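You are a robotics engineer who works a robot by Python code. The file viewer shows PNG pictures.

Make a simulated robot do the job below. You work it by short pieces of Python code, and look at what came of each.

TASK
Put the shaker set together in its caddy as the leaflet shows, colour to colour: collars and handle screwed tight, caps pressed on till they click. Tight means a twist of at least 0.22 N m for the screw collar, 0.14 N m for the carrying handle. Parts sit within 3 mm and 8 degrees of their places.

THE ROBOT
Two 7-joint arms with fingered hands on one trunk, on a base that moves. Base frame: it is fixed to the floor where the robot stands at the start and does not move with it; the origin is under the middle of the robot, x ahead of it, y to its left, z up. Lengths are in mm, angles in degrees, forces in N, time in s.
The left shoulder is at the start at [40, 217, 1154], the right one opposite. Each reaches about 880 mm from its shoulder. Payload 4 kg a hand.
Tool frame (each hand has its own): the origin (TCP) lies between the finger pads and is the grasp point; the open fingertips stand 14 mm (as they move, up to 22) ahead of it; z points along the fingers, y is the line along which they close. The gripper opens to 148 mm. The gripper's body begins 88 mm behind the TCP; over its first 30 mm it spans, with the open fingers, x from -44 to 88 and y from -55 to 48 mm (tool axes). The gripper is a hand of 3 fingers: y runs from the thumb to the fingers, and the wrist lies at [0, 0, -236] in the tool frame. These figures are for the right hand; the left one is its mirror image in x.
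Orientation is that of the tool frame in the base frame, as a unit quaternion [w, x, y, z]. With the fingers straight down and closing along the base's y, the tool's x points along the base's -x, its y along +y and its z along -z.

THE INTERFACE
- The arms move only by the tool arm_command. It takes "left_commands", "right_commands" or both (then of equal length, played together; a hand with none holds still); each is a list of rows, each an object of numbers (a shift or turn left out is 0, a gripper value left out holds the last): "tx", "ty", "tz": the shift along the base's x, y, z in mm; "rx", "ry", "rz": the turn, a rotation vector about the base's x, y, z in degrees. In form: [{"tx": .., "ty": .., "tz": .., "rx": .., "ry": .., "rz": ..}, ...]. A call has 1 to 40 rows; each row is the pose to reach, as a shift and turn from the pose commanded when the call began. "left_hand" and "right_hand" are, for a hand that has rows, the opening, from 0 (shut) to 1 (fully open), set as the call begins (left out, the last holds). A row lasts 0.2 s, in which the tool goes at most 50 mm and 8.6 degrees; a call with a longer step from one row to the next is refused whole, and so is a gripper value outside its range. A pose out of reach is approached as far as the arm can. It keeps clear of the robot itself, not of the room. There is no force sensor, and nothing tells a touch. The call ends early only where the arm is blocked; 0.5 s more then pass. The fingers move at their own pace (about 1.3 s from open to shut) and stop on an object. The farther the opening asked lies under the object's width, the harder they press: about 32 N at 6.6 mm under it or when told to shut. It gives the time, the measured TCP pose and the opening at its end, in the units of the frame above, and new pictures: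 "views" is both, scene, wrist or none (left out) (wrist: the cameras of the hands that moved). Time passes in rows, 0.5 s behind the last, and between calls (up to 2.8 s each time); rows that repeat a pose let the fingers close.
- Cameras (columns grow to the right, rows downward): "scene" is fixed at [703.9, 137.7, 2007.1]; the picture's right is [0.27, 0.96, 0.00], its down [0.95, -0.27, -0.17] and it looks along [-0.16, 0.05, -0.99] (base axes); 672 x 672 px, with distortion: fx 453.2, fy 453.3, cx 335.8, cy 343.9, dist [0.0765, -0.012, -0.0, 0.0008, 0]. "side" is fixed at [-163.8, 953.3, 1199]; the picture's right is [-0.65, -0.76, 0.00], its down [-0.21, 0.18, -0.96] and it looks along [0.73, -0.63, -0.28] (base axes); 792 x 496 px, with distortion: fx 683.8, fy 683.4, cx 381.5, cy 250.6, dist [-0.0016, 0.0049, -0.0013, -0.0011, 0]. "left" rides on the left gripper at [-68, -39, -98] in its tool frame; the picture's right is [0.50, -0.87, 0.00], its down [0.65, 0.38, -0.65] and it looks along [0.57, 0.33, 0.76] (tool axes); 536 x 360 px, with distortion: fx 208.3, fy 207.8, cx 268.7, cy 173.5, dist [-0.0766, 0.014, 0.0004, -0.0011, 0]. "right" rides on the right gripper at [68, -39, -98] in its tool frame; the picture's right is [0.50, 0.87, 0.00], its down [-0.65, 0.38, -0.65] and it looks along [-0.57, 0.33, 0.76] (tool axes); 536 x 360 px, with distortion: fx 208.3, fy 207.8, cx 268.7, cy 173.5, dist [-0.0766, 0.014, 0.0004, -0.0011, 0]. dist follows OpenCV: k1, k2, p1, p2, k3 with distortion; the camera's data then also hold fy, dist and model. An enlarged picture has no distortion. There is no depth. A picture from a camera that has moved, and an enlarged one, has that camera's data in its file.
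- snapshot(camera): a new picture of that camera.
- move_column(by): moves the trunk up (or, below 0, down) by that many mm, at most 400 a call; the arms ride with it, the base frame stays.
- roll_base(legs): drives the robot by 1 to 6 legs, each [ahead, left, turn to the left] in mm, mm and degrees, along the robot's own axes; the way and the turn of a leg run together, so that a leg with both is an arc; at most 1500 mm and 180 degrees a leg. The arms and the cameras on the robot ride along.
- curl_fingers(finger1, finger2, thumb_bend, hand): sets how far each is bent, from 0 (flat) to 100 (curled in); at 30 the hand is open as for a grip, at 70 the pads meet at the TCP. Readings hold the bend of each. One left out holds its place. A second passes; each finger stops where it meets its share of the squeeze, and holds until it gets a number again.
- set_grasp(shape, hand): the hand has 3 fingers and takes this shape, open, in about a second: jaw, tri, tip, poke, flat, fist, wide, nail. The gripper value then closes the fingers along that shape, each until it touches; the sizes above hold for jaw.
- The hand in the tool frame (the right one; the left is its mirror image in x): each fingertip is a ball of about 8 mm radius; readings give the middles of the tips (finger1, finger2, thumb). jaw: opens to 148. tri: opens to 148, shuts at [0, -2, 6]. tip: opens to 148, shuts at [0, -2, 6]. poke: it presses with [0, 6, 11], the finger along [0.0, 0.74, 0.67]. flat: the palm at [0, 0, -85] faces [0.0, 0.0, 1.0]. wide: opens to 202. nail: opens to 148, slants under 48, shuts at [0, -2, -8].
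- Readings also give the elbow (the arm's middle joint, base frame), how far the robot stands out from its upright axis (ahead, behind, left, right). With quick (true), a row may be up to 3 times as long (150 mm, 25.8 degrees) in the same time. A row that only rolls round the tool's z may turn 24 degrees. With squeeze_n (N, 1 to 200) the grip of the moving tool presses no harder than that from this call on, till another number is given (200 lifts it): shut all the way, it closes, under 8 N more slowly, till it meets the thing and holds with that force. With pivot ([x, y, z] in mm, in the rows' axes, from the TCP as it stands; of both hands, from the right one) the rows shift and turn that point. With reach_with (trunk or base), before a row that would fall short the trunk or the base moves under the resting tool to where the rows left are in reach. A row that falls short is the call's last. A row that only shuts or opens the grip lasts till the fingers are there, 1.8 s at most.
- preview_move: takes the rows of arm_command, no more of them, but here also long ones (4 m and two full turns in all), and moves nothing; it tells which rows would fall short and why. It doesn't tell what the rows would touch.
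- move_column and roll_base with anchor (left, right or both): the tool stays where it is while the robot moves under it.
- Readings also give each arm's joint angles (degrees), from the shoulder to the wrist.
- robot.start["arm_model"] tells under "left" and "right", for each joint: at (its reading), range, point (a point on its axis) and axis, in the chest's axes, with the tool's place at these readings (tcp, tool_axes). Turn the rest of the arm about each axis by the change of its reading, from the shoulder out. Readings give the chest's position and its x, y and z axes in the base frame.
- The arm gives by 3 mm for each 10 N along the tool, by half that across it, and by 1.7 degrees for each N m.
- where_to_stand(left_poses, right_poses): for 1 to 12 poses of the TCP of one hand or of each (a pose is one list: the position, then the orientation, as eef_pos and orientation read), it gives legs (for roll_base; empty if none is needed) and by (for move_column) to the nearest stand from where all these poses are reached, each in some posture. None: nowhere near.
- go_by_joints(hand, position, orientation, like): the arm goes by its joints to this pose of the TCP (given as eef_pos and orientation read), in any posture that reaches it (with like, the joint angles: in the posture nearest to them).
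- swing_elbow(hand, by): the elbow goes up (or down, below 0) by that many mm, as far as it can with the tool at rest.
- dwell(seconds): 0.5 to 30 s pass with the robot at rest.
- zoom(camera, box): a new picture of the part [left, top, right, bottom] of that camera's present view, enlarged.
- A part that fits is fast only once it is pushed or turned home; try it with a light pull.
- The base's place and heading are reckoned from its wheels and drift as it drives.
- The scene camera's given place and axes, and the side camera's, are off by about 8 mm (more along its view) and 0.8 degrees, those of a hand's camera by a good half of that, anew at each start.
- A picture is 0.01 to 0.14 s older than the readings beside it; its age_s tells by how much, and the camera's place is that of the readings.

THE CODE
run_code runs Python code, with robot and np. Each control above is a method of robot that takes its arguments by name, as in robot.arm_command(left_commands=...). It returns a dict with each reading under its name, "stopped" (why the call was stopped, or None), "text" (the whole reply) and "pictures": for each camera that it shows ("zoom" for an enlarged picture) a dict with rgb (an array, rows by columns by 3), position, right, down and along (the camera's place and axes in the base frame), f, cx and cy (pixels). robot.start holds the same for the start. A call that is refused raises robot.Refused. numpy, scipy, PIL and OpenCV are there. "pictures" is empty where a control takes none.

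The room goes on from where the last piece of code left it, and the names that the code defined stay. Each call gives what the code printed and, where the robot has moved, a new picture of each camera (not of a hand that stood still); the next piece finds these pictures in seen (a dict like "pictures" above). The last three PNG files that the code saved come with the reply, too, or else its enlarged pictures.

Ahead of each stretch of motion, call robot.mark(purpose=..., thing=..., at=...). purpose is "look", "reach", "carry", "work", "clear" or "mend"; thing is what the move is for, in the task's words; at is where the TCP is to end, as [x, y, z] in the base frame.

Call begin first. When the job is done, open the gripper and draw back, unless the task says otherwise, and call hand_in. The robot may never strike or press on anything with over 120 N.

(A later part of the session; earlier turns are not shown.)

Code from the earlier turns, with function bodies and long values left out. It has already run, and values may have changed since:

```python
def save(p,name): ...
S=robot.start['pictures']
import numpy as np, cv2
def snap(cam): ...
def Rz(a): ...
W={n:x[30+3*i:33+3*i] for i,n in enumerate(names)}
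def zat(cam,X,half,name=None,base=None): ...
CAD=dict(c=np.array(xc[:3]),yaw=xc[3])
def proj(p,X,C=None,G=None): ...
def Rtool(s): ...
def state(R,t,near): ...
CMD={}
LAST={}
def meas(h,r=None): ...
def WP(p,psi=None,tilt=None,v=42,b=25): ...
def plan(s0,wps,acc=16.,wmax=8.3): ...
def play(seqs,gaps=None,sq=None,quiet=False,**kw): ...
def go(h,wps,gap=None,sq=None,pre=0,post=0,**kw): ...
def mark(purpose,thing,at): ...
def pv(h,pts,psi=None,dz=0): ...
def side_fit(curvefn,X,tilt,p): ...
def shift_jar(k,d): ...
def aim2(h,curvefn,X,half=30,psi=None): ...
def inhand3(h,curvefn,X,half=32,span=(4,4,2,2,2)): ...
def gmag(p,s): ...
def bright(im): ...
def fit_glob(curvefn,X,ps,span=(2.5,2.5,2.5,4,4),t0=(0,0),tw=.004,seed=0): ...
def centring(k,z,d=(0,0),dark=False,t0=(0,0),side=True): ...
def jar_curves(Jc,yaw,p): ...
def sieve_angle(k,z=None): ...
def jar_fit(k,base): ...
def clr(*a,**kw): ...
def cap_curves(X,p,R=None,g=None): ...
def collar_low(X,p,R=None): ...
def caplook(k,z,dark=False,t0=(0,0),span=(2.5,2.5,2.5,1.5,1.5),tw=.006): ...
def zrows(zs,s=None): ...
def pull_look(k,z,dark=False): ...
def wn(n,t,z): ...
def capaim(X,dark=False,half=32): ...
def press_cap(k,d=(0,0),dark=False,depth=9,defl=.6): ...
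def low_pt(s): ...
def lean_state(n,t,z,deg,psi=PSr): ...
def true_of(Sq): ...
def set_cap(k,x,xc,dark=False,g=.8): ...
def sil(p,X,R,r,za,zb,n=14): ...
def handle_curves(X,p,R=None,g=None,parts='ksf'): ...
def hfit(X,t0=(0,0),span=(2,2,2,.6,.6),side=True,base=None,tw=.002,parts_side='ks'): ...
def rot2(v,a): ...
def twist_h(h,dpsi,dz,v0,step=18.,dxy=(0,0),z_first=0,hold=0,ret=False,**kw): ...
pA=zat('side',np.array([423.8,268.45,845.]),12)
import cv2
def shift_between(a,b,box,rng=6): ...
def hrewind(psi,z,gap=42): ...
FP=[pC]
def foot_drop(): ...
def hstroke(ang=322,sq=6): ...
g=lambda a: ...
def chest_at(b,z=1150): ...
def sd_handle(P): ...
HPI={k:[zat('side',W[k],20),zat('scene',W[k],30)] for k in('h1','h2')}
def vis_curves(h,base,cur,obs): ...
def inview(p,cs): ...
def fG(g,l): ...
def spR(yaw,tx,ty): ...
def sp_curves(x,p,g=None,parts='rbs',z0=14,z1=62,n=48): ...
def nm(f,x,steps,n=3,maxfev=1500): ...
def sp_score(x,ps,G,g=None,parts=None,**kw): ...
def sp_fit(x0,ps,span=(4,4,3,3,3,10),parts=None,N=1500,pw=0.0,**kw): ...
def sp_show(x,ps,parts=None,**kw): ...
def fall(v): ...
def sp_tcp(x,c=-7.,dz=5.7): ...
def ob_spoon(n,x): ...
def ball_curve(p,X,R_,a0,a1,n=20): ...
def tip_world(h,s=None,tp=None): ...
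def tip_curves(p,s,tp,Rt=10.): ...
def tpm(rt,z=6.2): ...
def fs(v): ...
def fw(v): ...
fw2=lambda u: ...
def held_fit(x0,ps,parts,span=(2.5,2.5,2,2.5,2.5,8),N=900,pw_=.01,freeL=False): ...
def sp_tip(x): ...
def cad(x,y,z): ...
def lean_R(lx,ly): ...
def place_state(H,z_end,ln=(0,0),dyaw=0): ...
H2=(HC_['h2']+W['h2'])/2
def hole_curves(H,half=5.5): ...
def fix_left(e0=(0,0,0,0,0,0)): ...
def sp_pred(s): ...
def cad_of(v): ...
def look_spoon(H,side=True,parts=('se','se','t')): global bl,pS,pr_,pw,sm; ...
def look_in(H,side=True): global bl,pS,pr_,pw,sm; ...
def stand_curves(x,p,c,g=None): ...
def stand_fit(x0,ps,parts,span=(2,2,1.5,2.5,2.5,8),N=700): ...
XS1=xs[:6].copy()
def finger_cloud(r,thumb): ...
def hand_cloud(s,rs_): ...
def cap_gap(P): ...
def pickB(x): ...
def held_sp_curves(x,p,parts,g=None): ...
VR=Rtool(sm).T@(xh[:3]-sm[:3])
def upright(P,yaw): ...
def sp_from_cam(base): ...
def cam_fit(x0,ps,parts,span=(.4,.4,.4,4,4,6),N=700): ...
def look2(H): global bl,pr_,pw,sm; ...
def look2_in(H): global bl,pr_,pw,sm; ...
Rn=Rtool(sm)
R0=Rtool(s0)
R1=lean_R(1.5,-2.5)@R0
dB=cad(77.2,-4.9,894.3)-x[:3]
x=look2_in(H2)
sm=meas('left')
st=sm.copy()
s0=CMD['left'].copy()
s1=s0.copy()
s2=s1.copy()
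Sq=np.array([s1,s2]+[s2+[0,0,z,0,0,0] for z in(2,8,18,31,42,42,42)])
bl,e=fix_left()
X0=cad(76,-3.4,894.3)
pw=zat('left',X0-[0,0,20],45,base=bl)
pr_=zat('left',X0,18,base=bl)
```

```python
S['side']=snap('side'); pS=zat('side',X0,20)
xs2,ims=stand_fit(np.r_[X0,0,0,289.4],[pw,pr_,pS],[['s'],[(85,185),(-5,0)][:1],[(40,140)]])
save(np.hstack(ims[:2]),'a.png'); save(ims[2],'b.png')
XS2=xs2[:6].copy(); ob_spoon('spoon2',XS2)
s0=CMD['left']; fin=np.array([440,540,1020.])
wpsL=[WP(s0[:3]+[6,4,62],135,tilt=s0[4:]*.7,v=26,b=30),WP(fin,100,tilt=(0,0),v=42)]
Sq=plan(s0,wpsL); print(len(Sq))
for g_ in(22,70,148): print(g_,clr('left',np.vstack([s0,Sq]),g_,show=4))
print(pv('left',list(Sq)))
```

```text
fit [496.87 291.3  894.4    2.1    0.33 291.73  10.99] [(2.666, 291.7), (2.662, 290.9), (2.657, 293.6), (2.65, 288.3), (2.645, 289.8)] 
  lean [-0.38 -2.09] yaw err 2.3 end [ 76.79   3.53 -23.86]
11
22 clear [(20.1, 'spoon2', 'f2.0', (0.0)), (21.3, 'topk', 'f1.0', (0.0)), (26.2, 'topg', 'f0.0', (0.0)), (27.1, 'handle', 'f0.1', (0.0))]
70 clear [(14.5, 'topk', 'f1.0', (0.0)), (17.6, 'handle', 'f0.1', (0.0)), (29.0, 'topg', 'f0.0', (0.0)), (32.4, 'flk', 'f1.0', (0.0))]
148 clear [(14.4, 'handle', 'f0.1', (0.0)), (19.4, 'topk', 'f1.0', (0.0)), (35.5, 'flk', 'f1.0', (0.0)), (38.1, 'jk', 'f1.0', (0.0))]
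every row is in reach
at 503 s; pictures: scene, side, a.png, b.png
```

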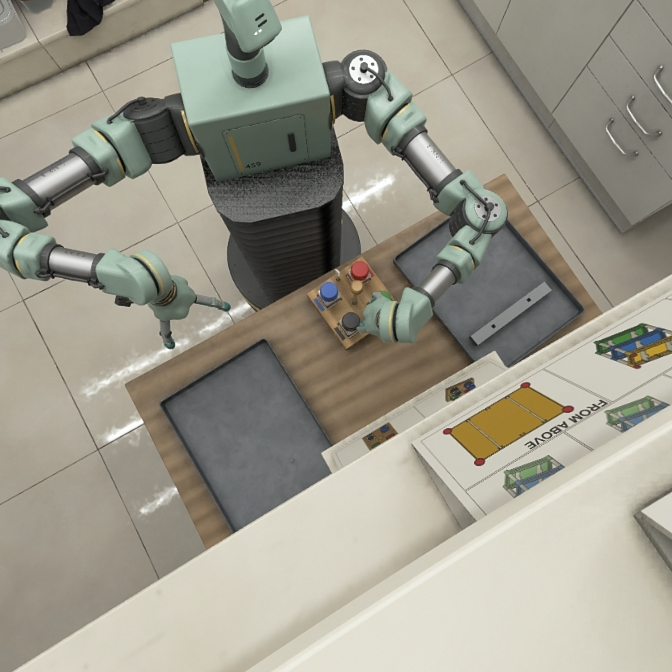

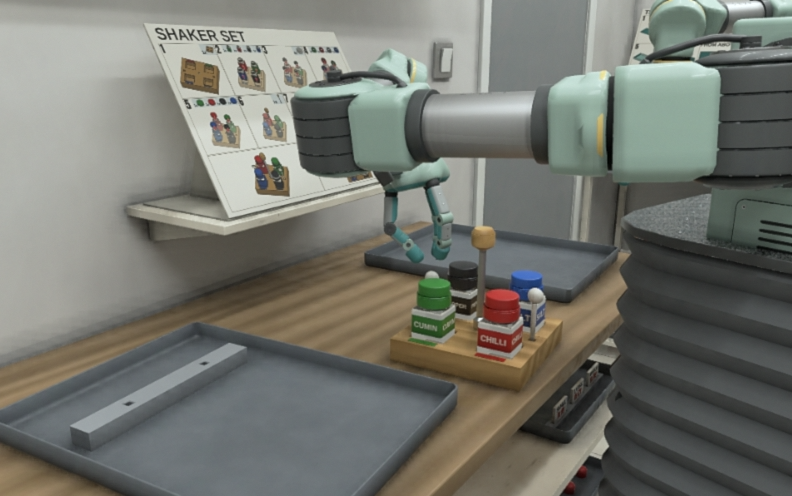

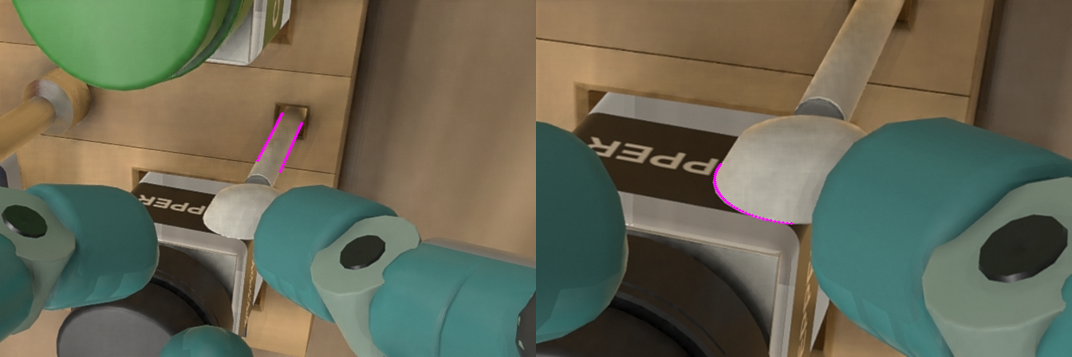

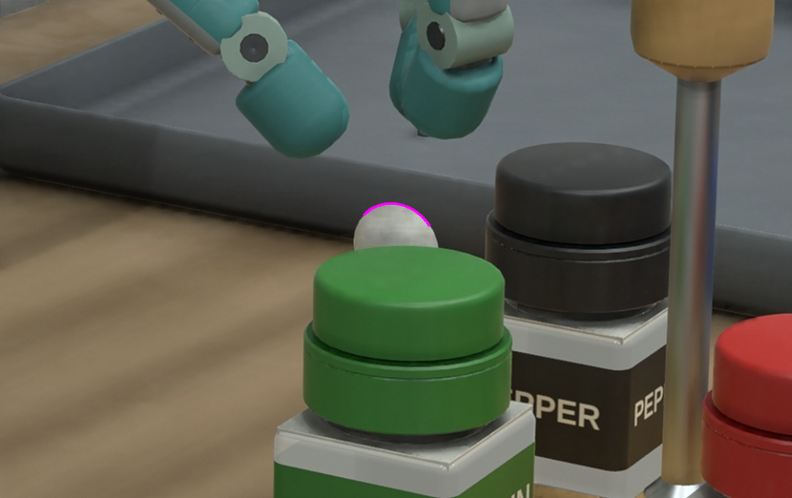

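```python
mark('clear','spoon',fin)
r=go('left',wpsL,gap=148,sq=200)
S['scene']=snap('scene'); S['side']=snap('side')
pT=zat('scene',CAD['c']+[0,0,40],60); pS=zat('side',CAD['c']+[0,0,55],105)
save(cv2.resize(pT['rgb'],None,fx=1.6,fy=1.6,interpolation=cv2.INTER_CUBIC),'a.png'); save(pS['rgb'],'b.png')
ims=[]
for xs_ in(XS1,XS2):
    p=zat('scene',xs_[:3],20); u=proj(p,xs_[:3])[0].astype(int); c=p['rgb'][u[1]-45:u[1]+45,u[0]-45:u[0]+45]; im=cv2.resize(c,None,fx=6,fy=6,interpolation=cv2.INTER_CUBIC).copy()
    for dy,col in((0,(255,0,255)),):
        U=proj(p,stand_curves(np.r_[xs_[:5],CAD['yaw']+270],p,(0,180))[0])
        for q in U[::2]: cv2.circle(im,(int((q[0]-u[0]+45.5)*6),int((q[1]-u[1]+45.5)*6)),2,col,-1)
    ims.append(im)
save(np.hstack(ims),'c.png')
```

```text
left t=505.9 at [ 440.61  539.06 1020.7    99.78   -0.09    0.07] err [ 0.61 -0.94  0.7  -0.22 -0.09  0.07] gap 146.5 tip r [81.85 82.38 81.5 ] z [6.  6.  6.2] q [105.7, 70.3, -89.7, 110.4, -125.4, 127.9, 7.6]
at 506 s; pictures: scene, left, side, a.png, b.png, c.png
```

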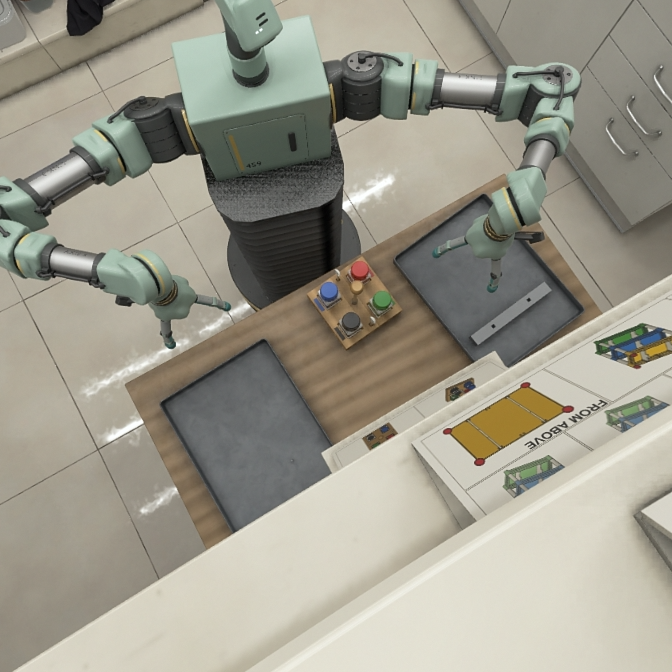

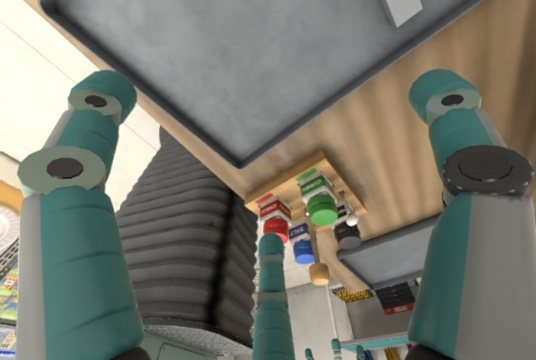

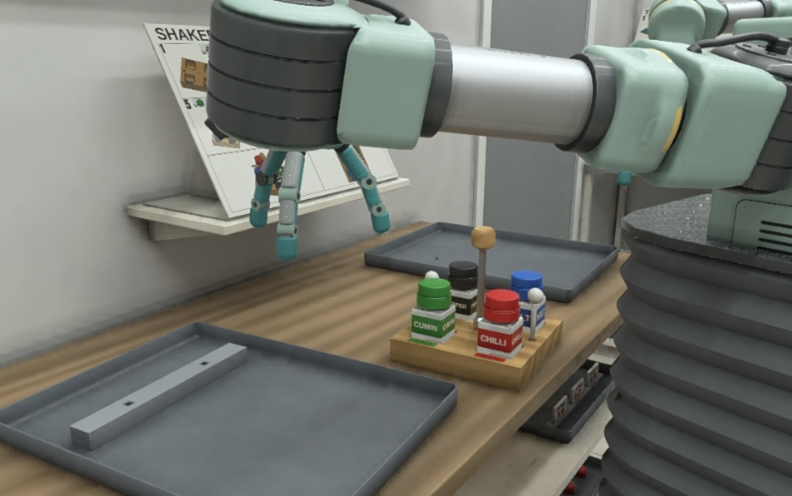

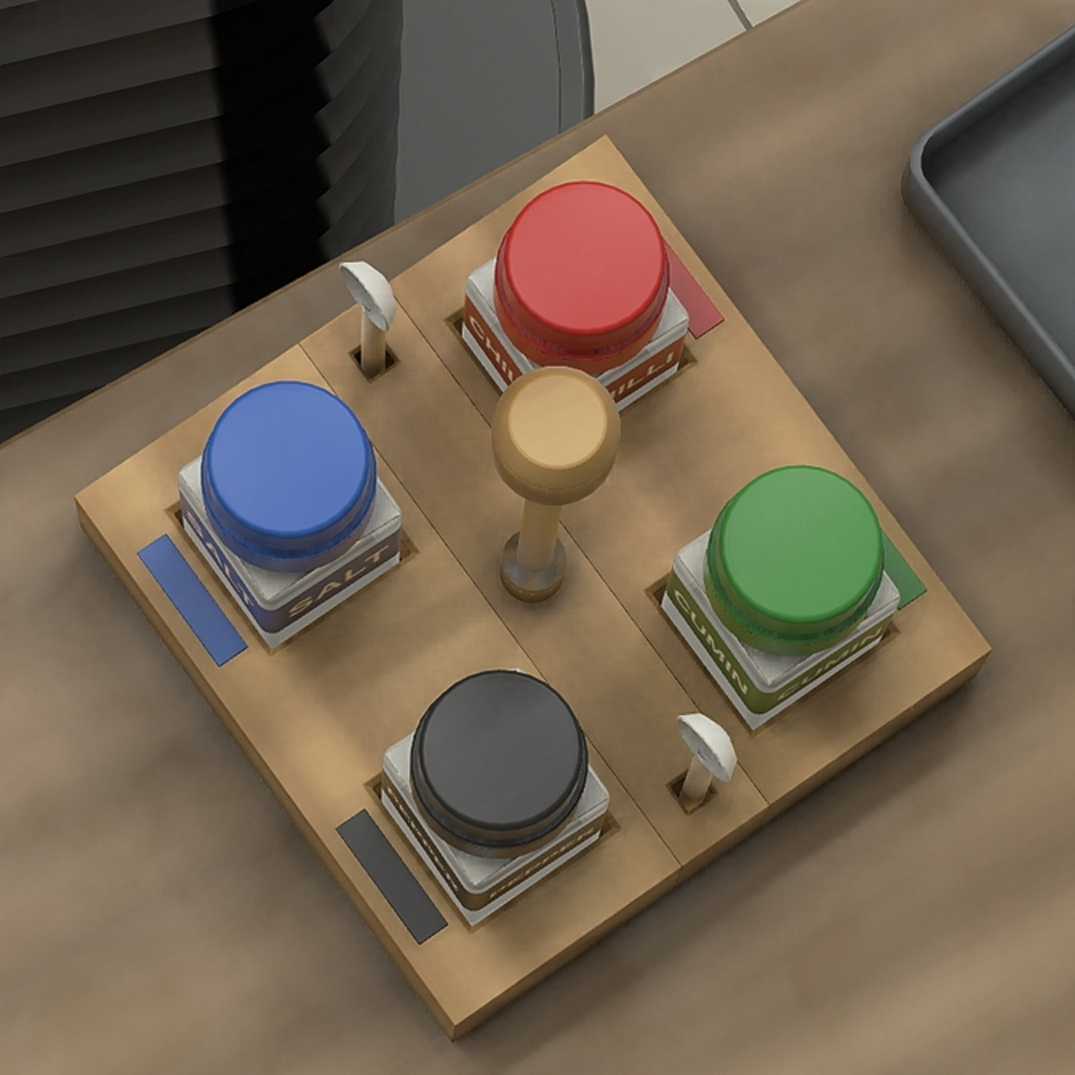

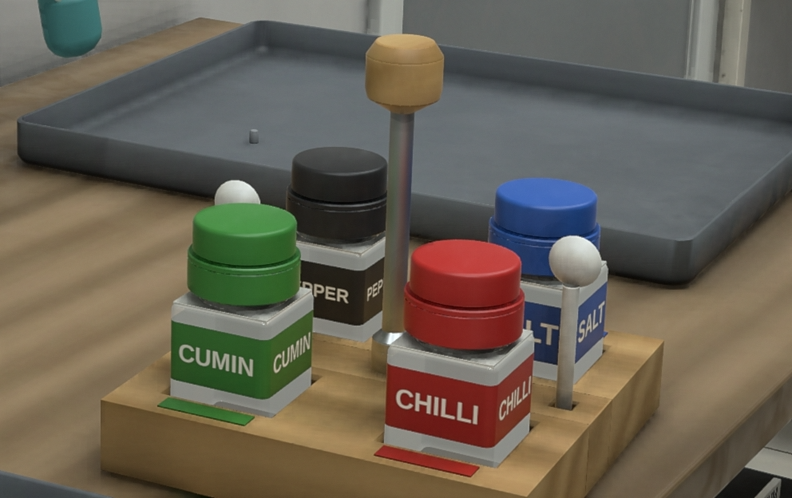

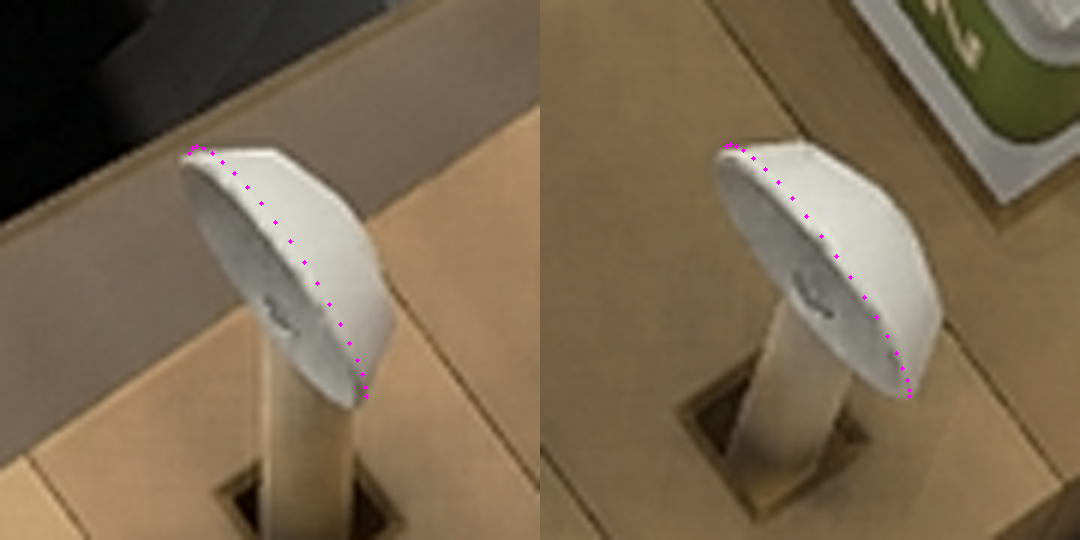

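```python
p=zat('side',np.array([423.8,268.45,845.]),12)
for n,b in dict(green_cap=(20,12,225,170),red_cap=(425,55,640,250),blue_cap=(575,12,680,120),green_jar=(20,220,240,380),red_jar=(440,300,640,400),caddy=(250,430,560,485)).items():
    print(n,[float(v) for v in shift_between(pA['rgb'],p['rgb'],b,rng=8)])
print('handle foot',[float(v) for v in shift_between(FP[-1]['rgb'],p['rgb'],(354,224,402,244),rng=6)])
a0=robot.start['pictures']['scene']['rgb']; a1=S['scene']['rgb']
for n,b in dict(right_tray=(150,385,215,470),left_tray=(545,280,600,345),caddy_corner=(335,335,362,356),leaflet=(345,410,420,460)).items():
    print(n,[float(v) for v in shift_between(a0,a1,b,rng=5)])
print(LAST['r']['left_finger_gap'],LAST['r']['right_finger_gap'],meas('left')[:3],meas('right')[:3])
save(np.hstack([a0,a1]),'a.png')
```

```text
green_cap [-1.56, -0.25, 0.957]
red_cap [-0.1, -0.79, 0.982]
blue_cap [-0.4, -0.68, 0.966]
green_jar [-1.23, -0.26, 0.983]
red_jar [0.09, -0.83, 0.99]
caddy [0.48, -0.21, 0.977]
handle foot [-0.02, -0.03, 0.998]
right_tray [-0.0, 0.0, 1.0]
left_tray [0.0, -0.0, 1.0]
caddy_corner [0.01, 0.03, 1.0]
leaflet [-0.0, 0.0, 1.0]
146.5 147.2 [ 440.61  539.06 1020.7 ] [ 385.07 -117.05 1017.6 ]
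at 506 s; pictures: a.png
```

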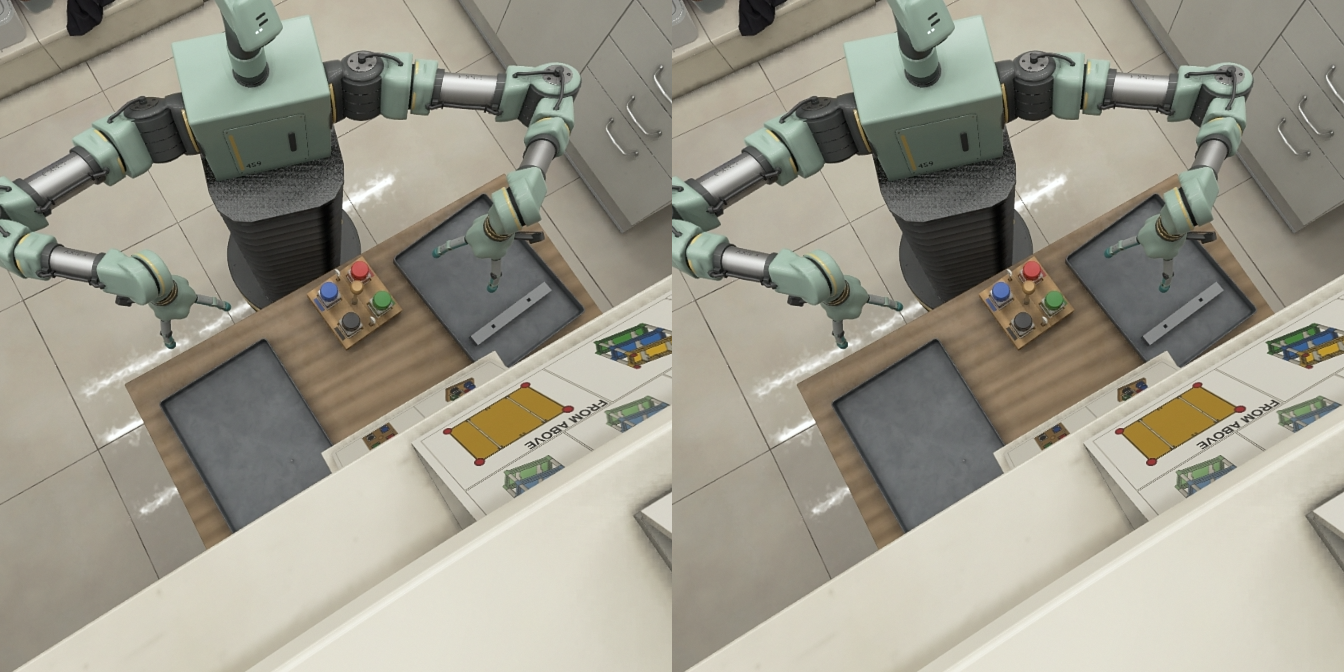

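```python
d=np.abs(pA['rgb'].astype(int)-p['rgb'].astype(int)).sum(2); 
save(np.vstack([np.hstack([pA['rgb'],p['rgb']]),np.hstack([np.dstack([np.clip(d*3,0,255).astype(np.uint8)]*3),np.dstack([cv2.cvtColor(pA['rgb'],cv2.COLOR_RGB2GRAY)]+[cv2.cvtColor(p['rgb'],cv2.COLOR_RGB2GRAY)]*2)])]),'a.png')
for k in('h1','h2'):
    q=zat('scene',W[k],30); o=HPI[k][1]['rgb']
    boxes={'h1':dict(blue=(235,355,335,445),red=(415,230,520,325),green=(548,408,652,505),black=(362,535,470,630),corner_b=(140,400,200,460),corner_r=(455,190,510,225)),'h2':dict(corner_g=(485,225,540,285),corner_k=(160,455,220,505),tray=(500,5,660,200))}[k]
    for n,b in boxes.items(): print(k,n,[round(float(v)/2.3,2) for v in shift_between(o,q['rgb'],b if n!='tray' else (520,12,650,180),rng=6)[:2]],'mm')
import glob,os
print(sorted(glob.glob('*scene*.png'))[:3])
```

```text
h1 blue [-0.2, 0.3] mm
h1 red [-0.21, 0.29] mm
h1 green [0.3, 0.18] mm
h1 black [-0.22, -0.04] mm
h1 corner_b [-0.02, 0.01] mm
h1 corner_r [0.02, 0.02] mm
h2 corner_g [0.08, 0.06] mm
h2 corner_k [-0.01, 0.01] mm
h2 tray [-0.01, 0.01] mm
[]
at 506 s; pictures: a.png
```

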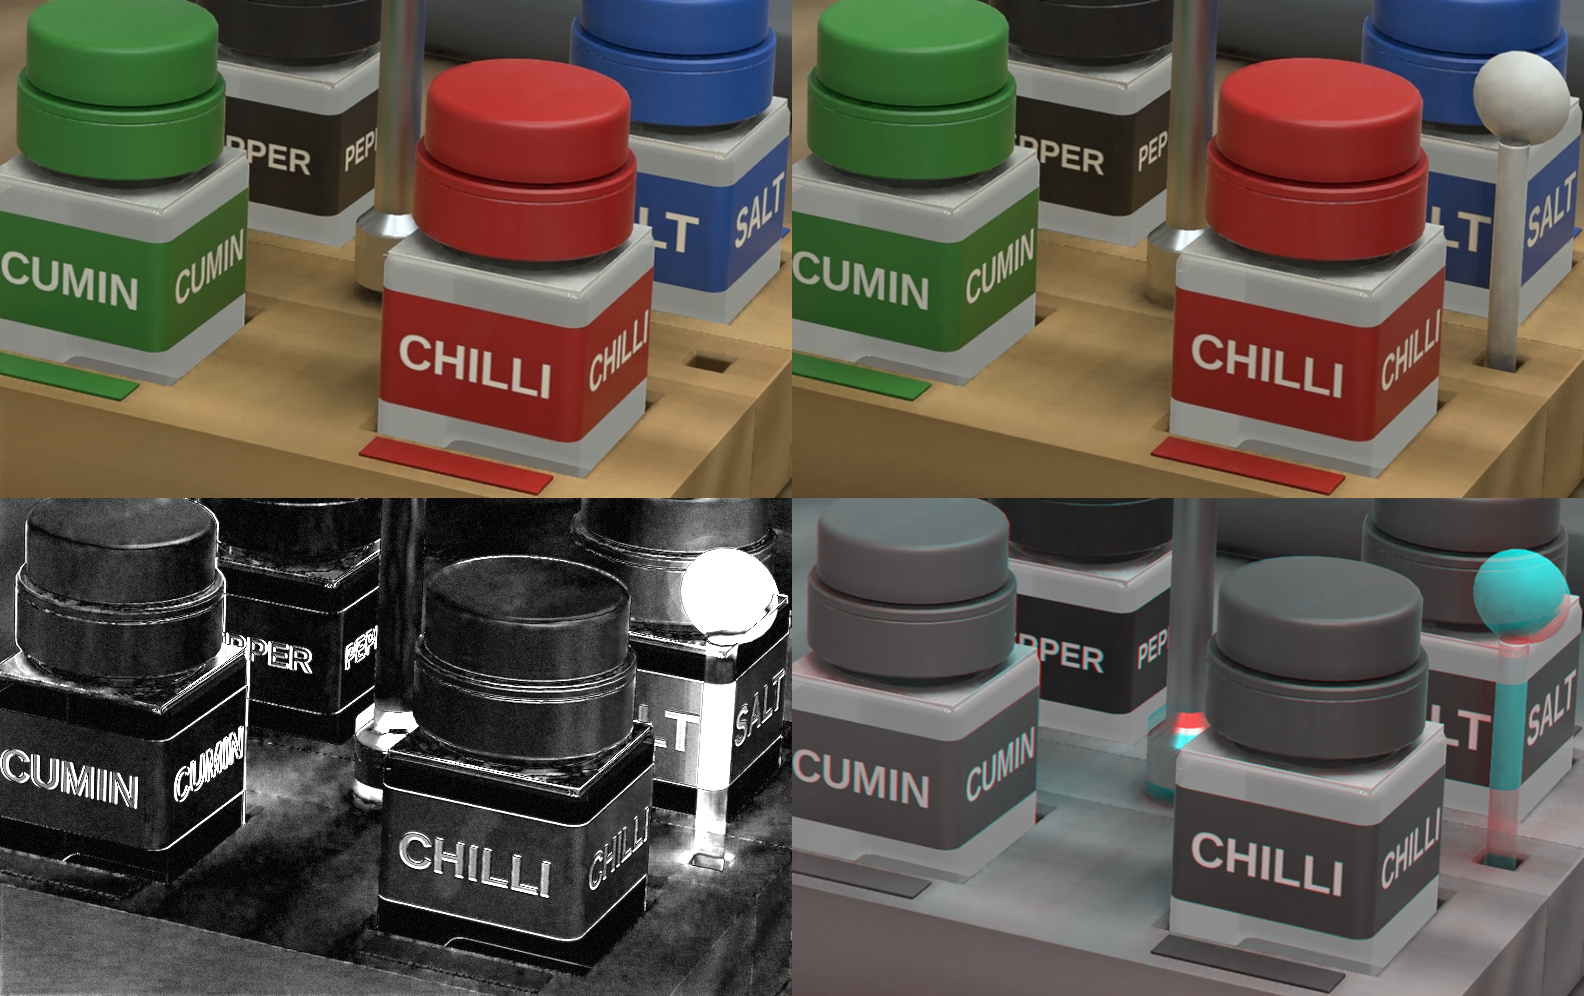

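Request:
hand_in()

```text
Handed in.
```

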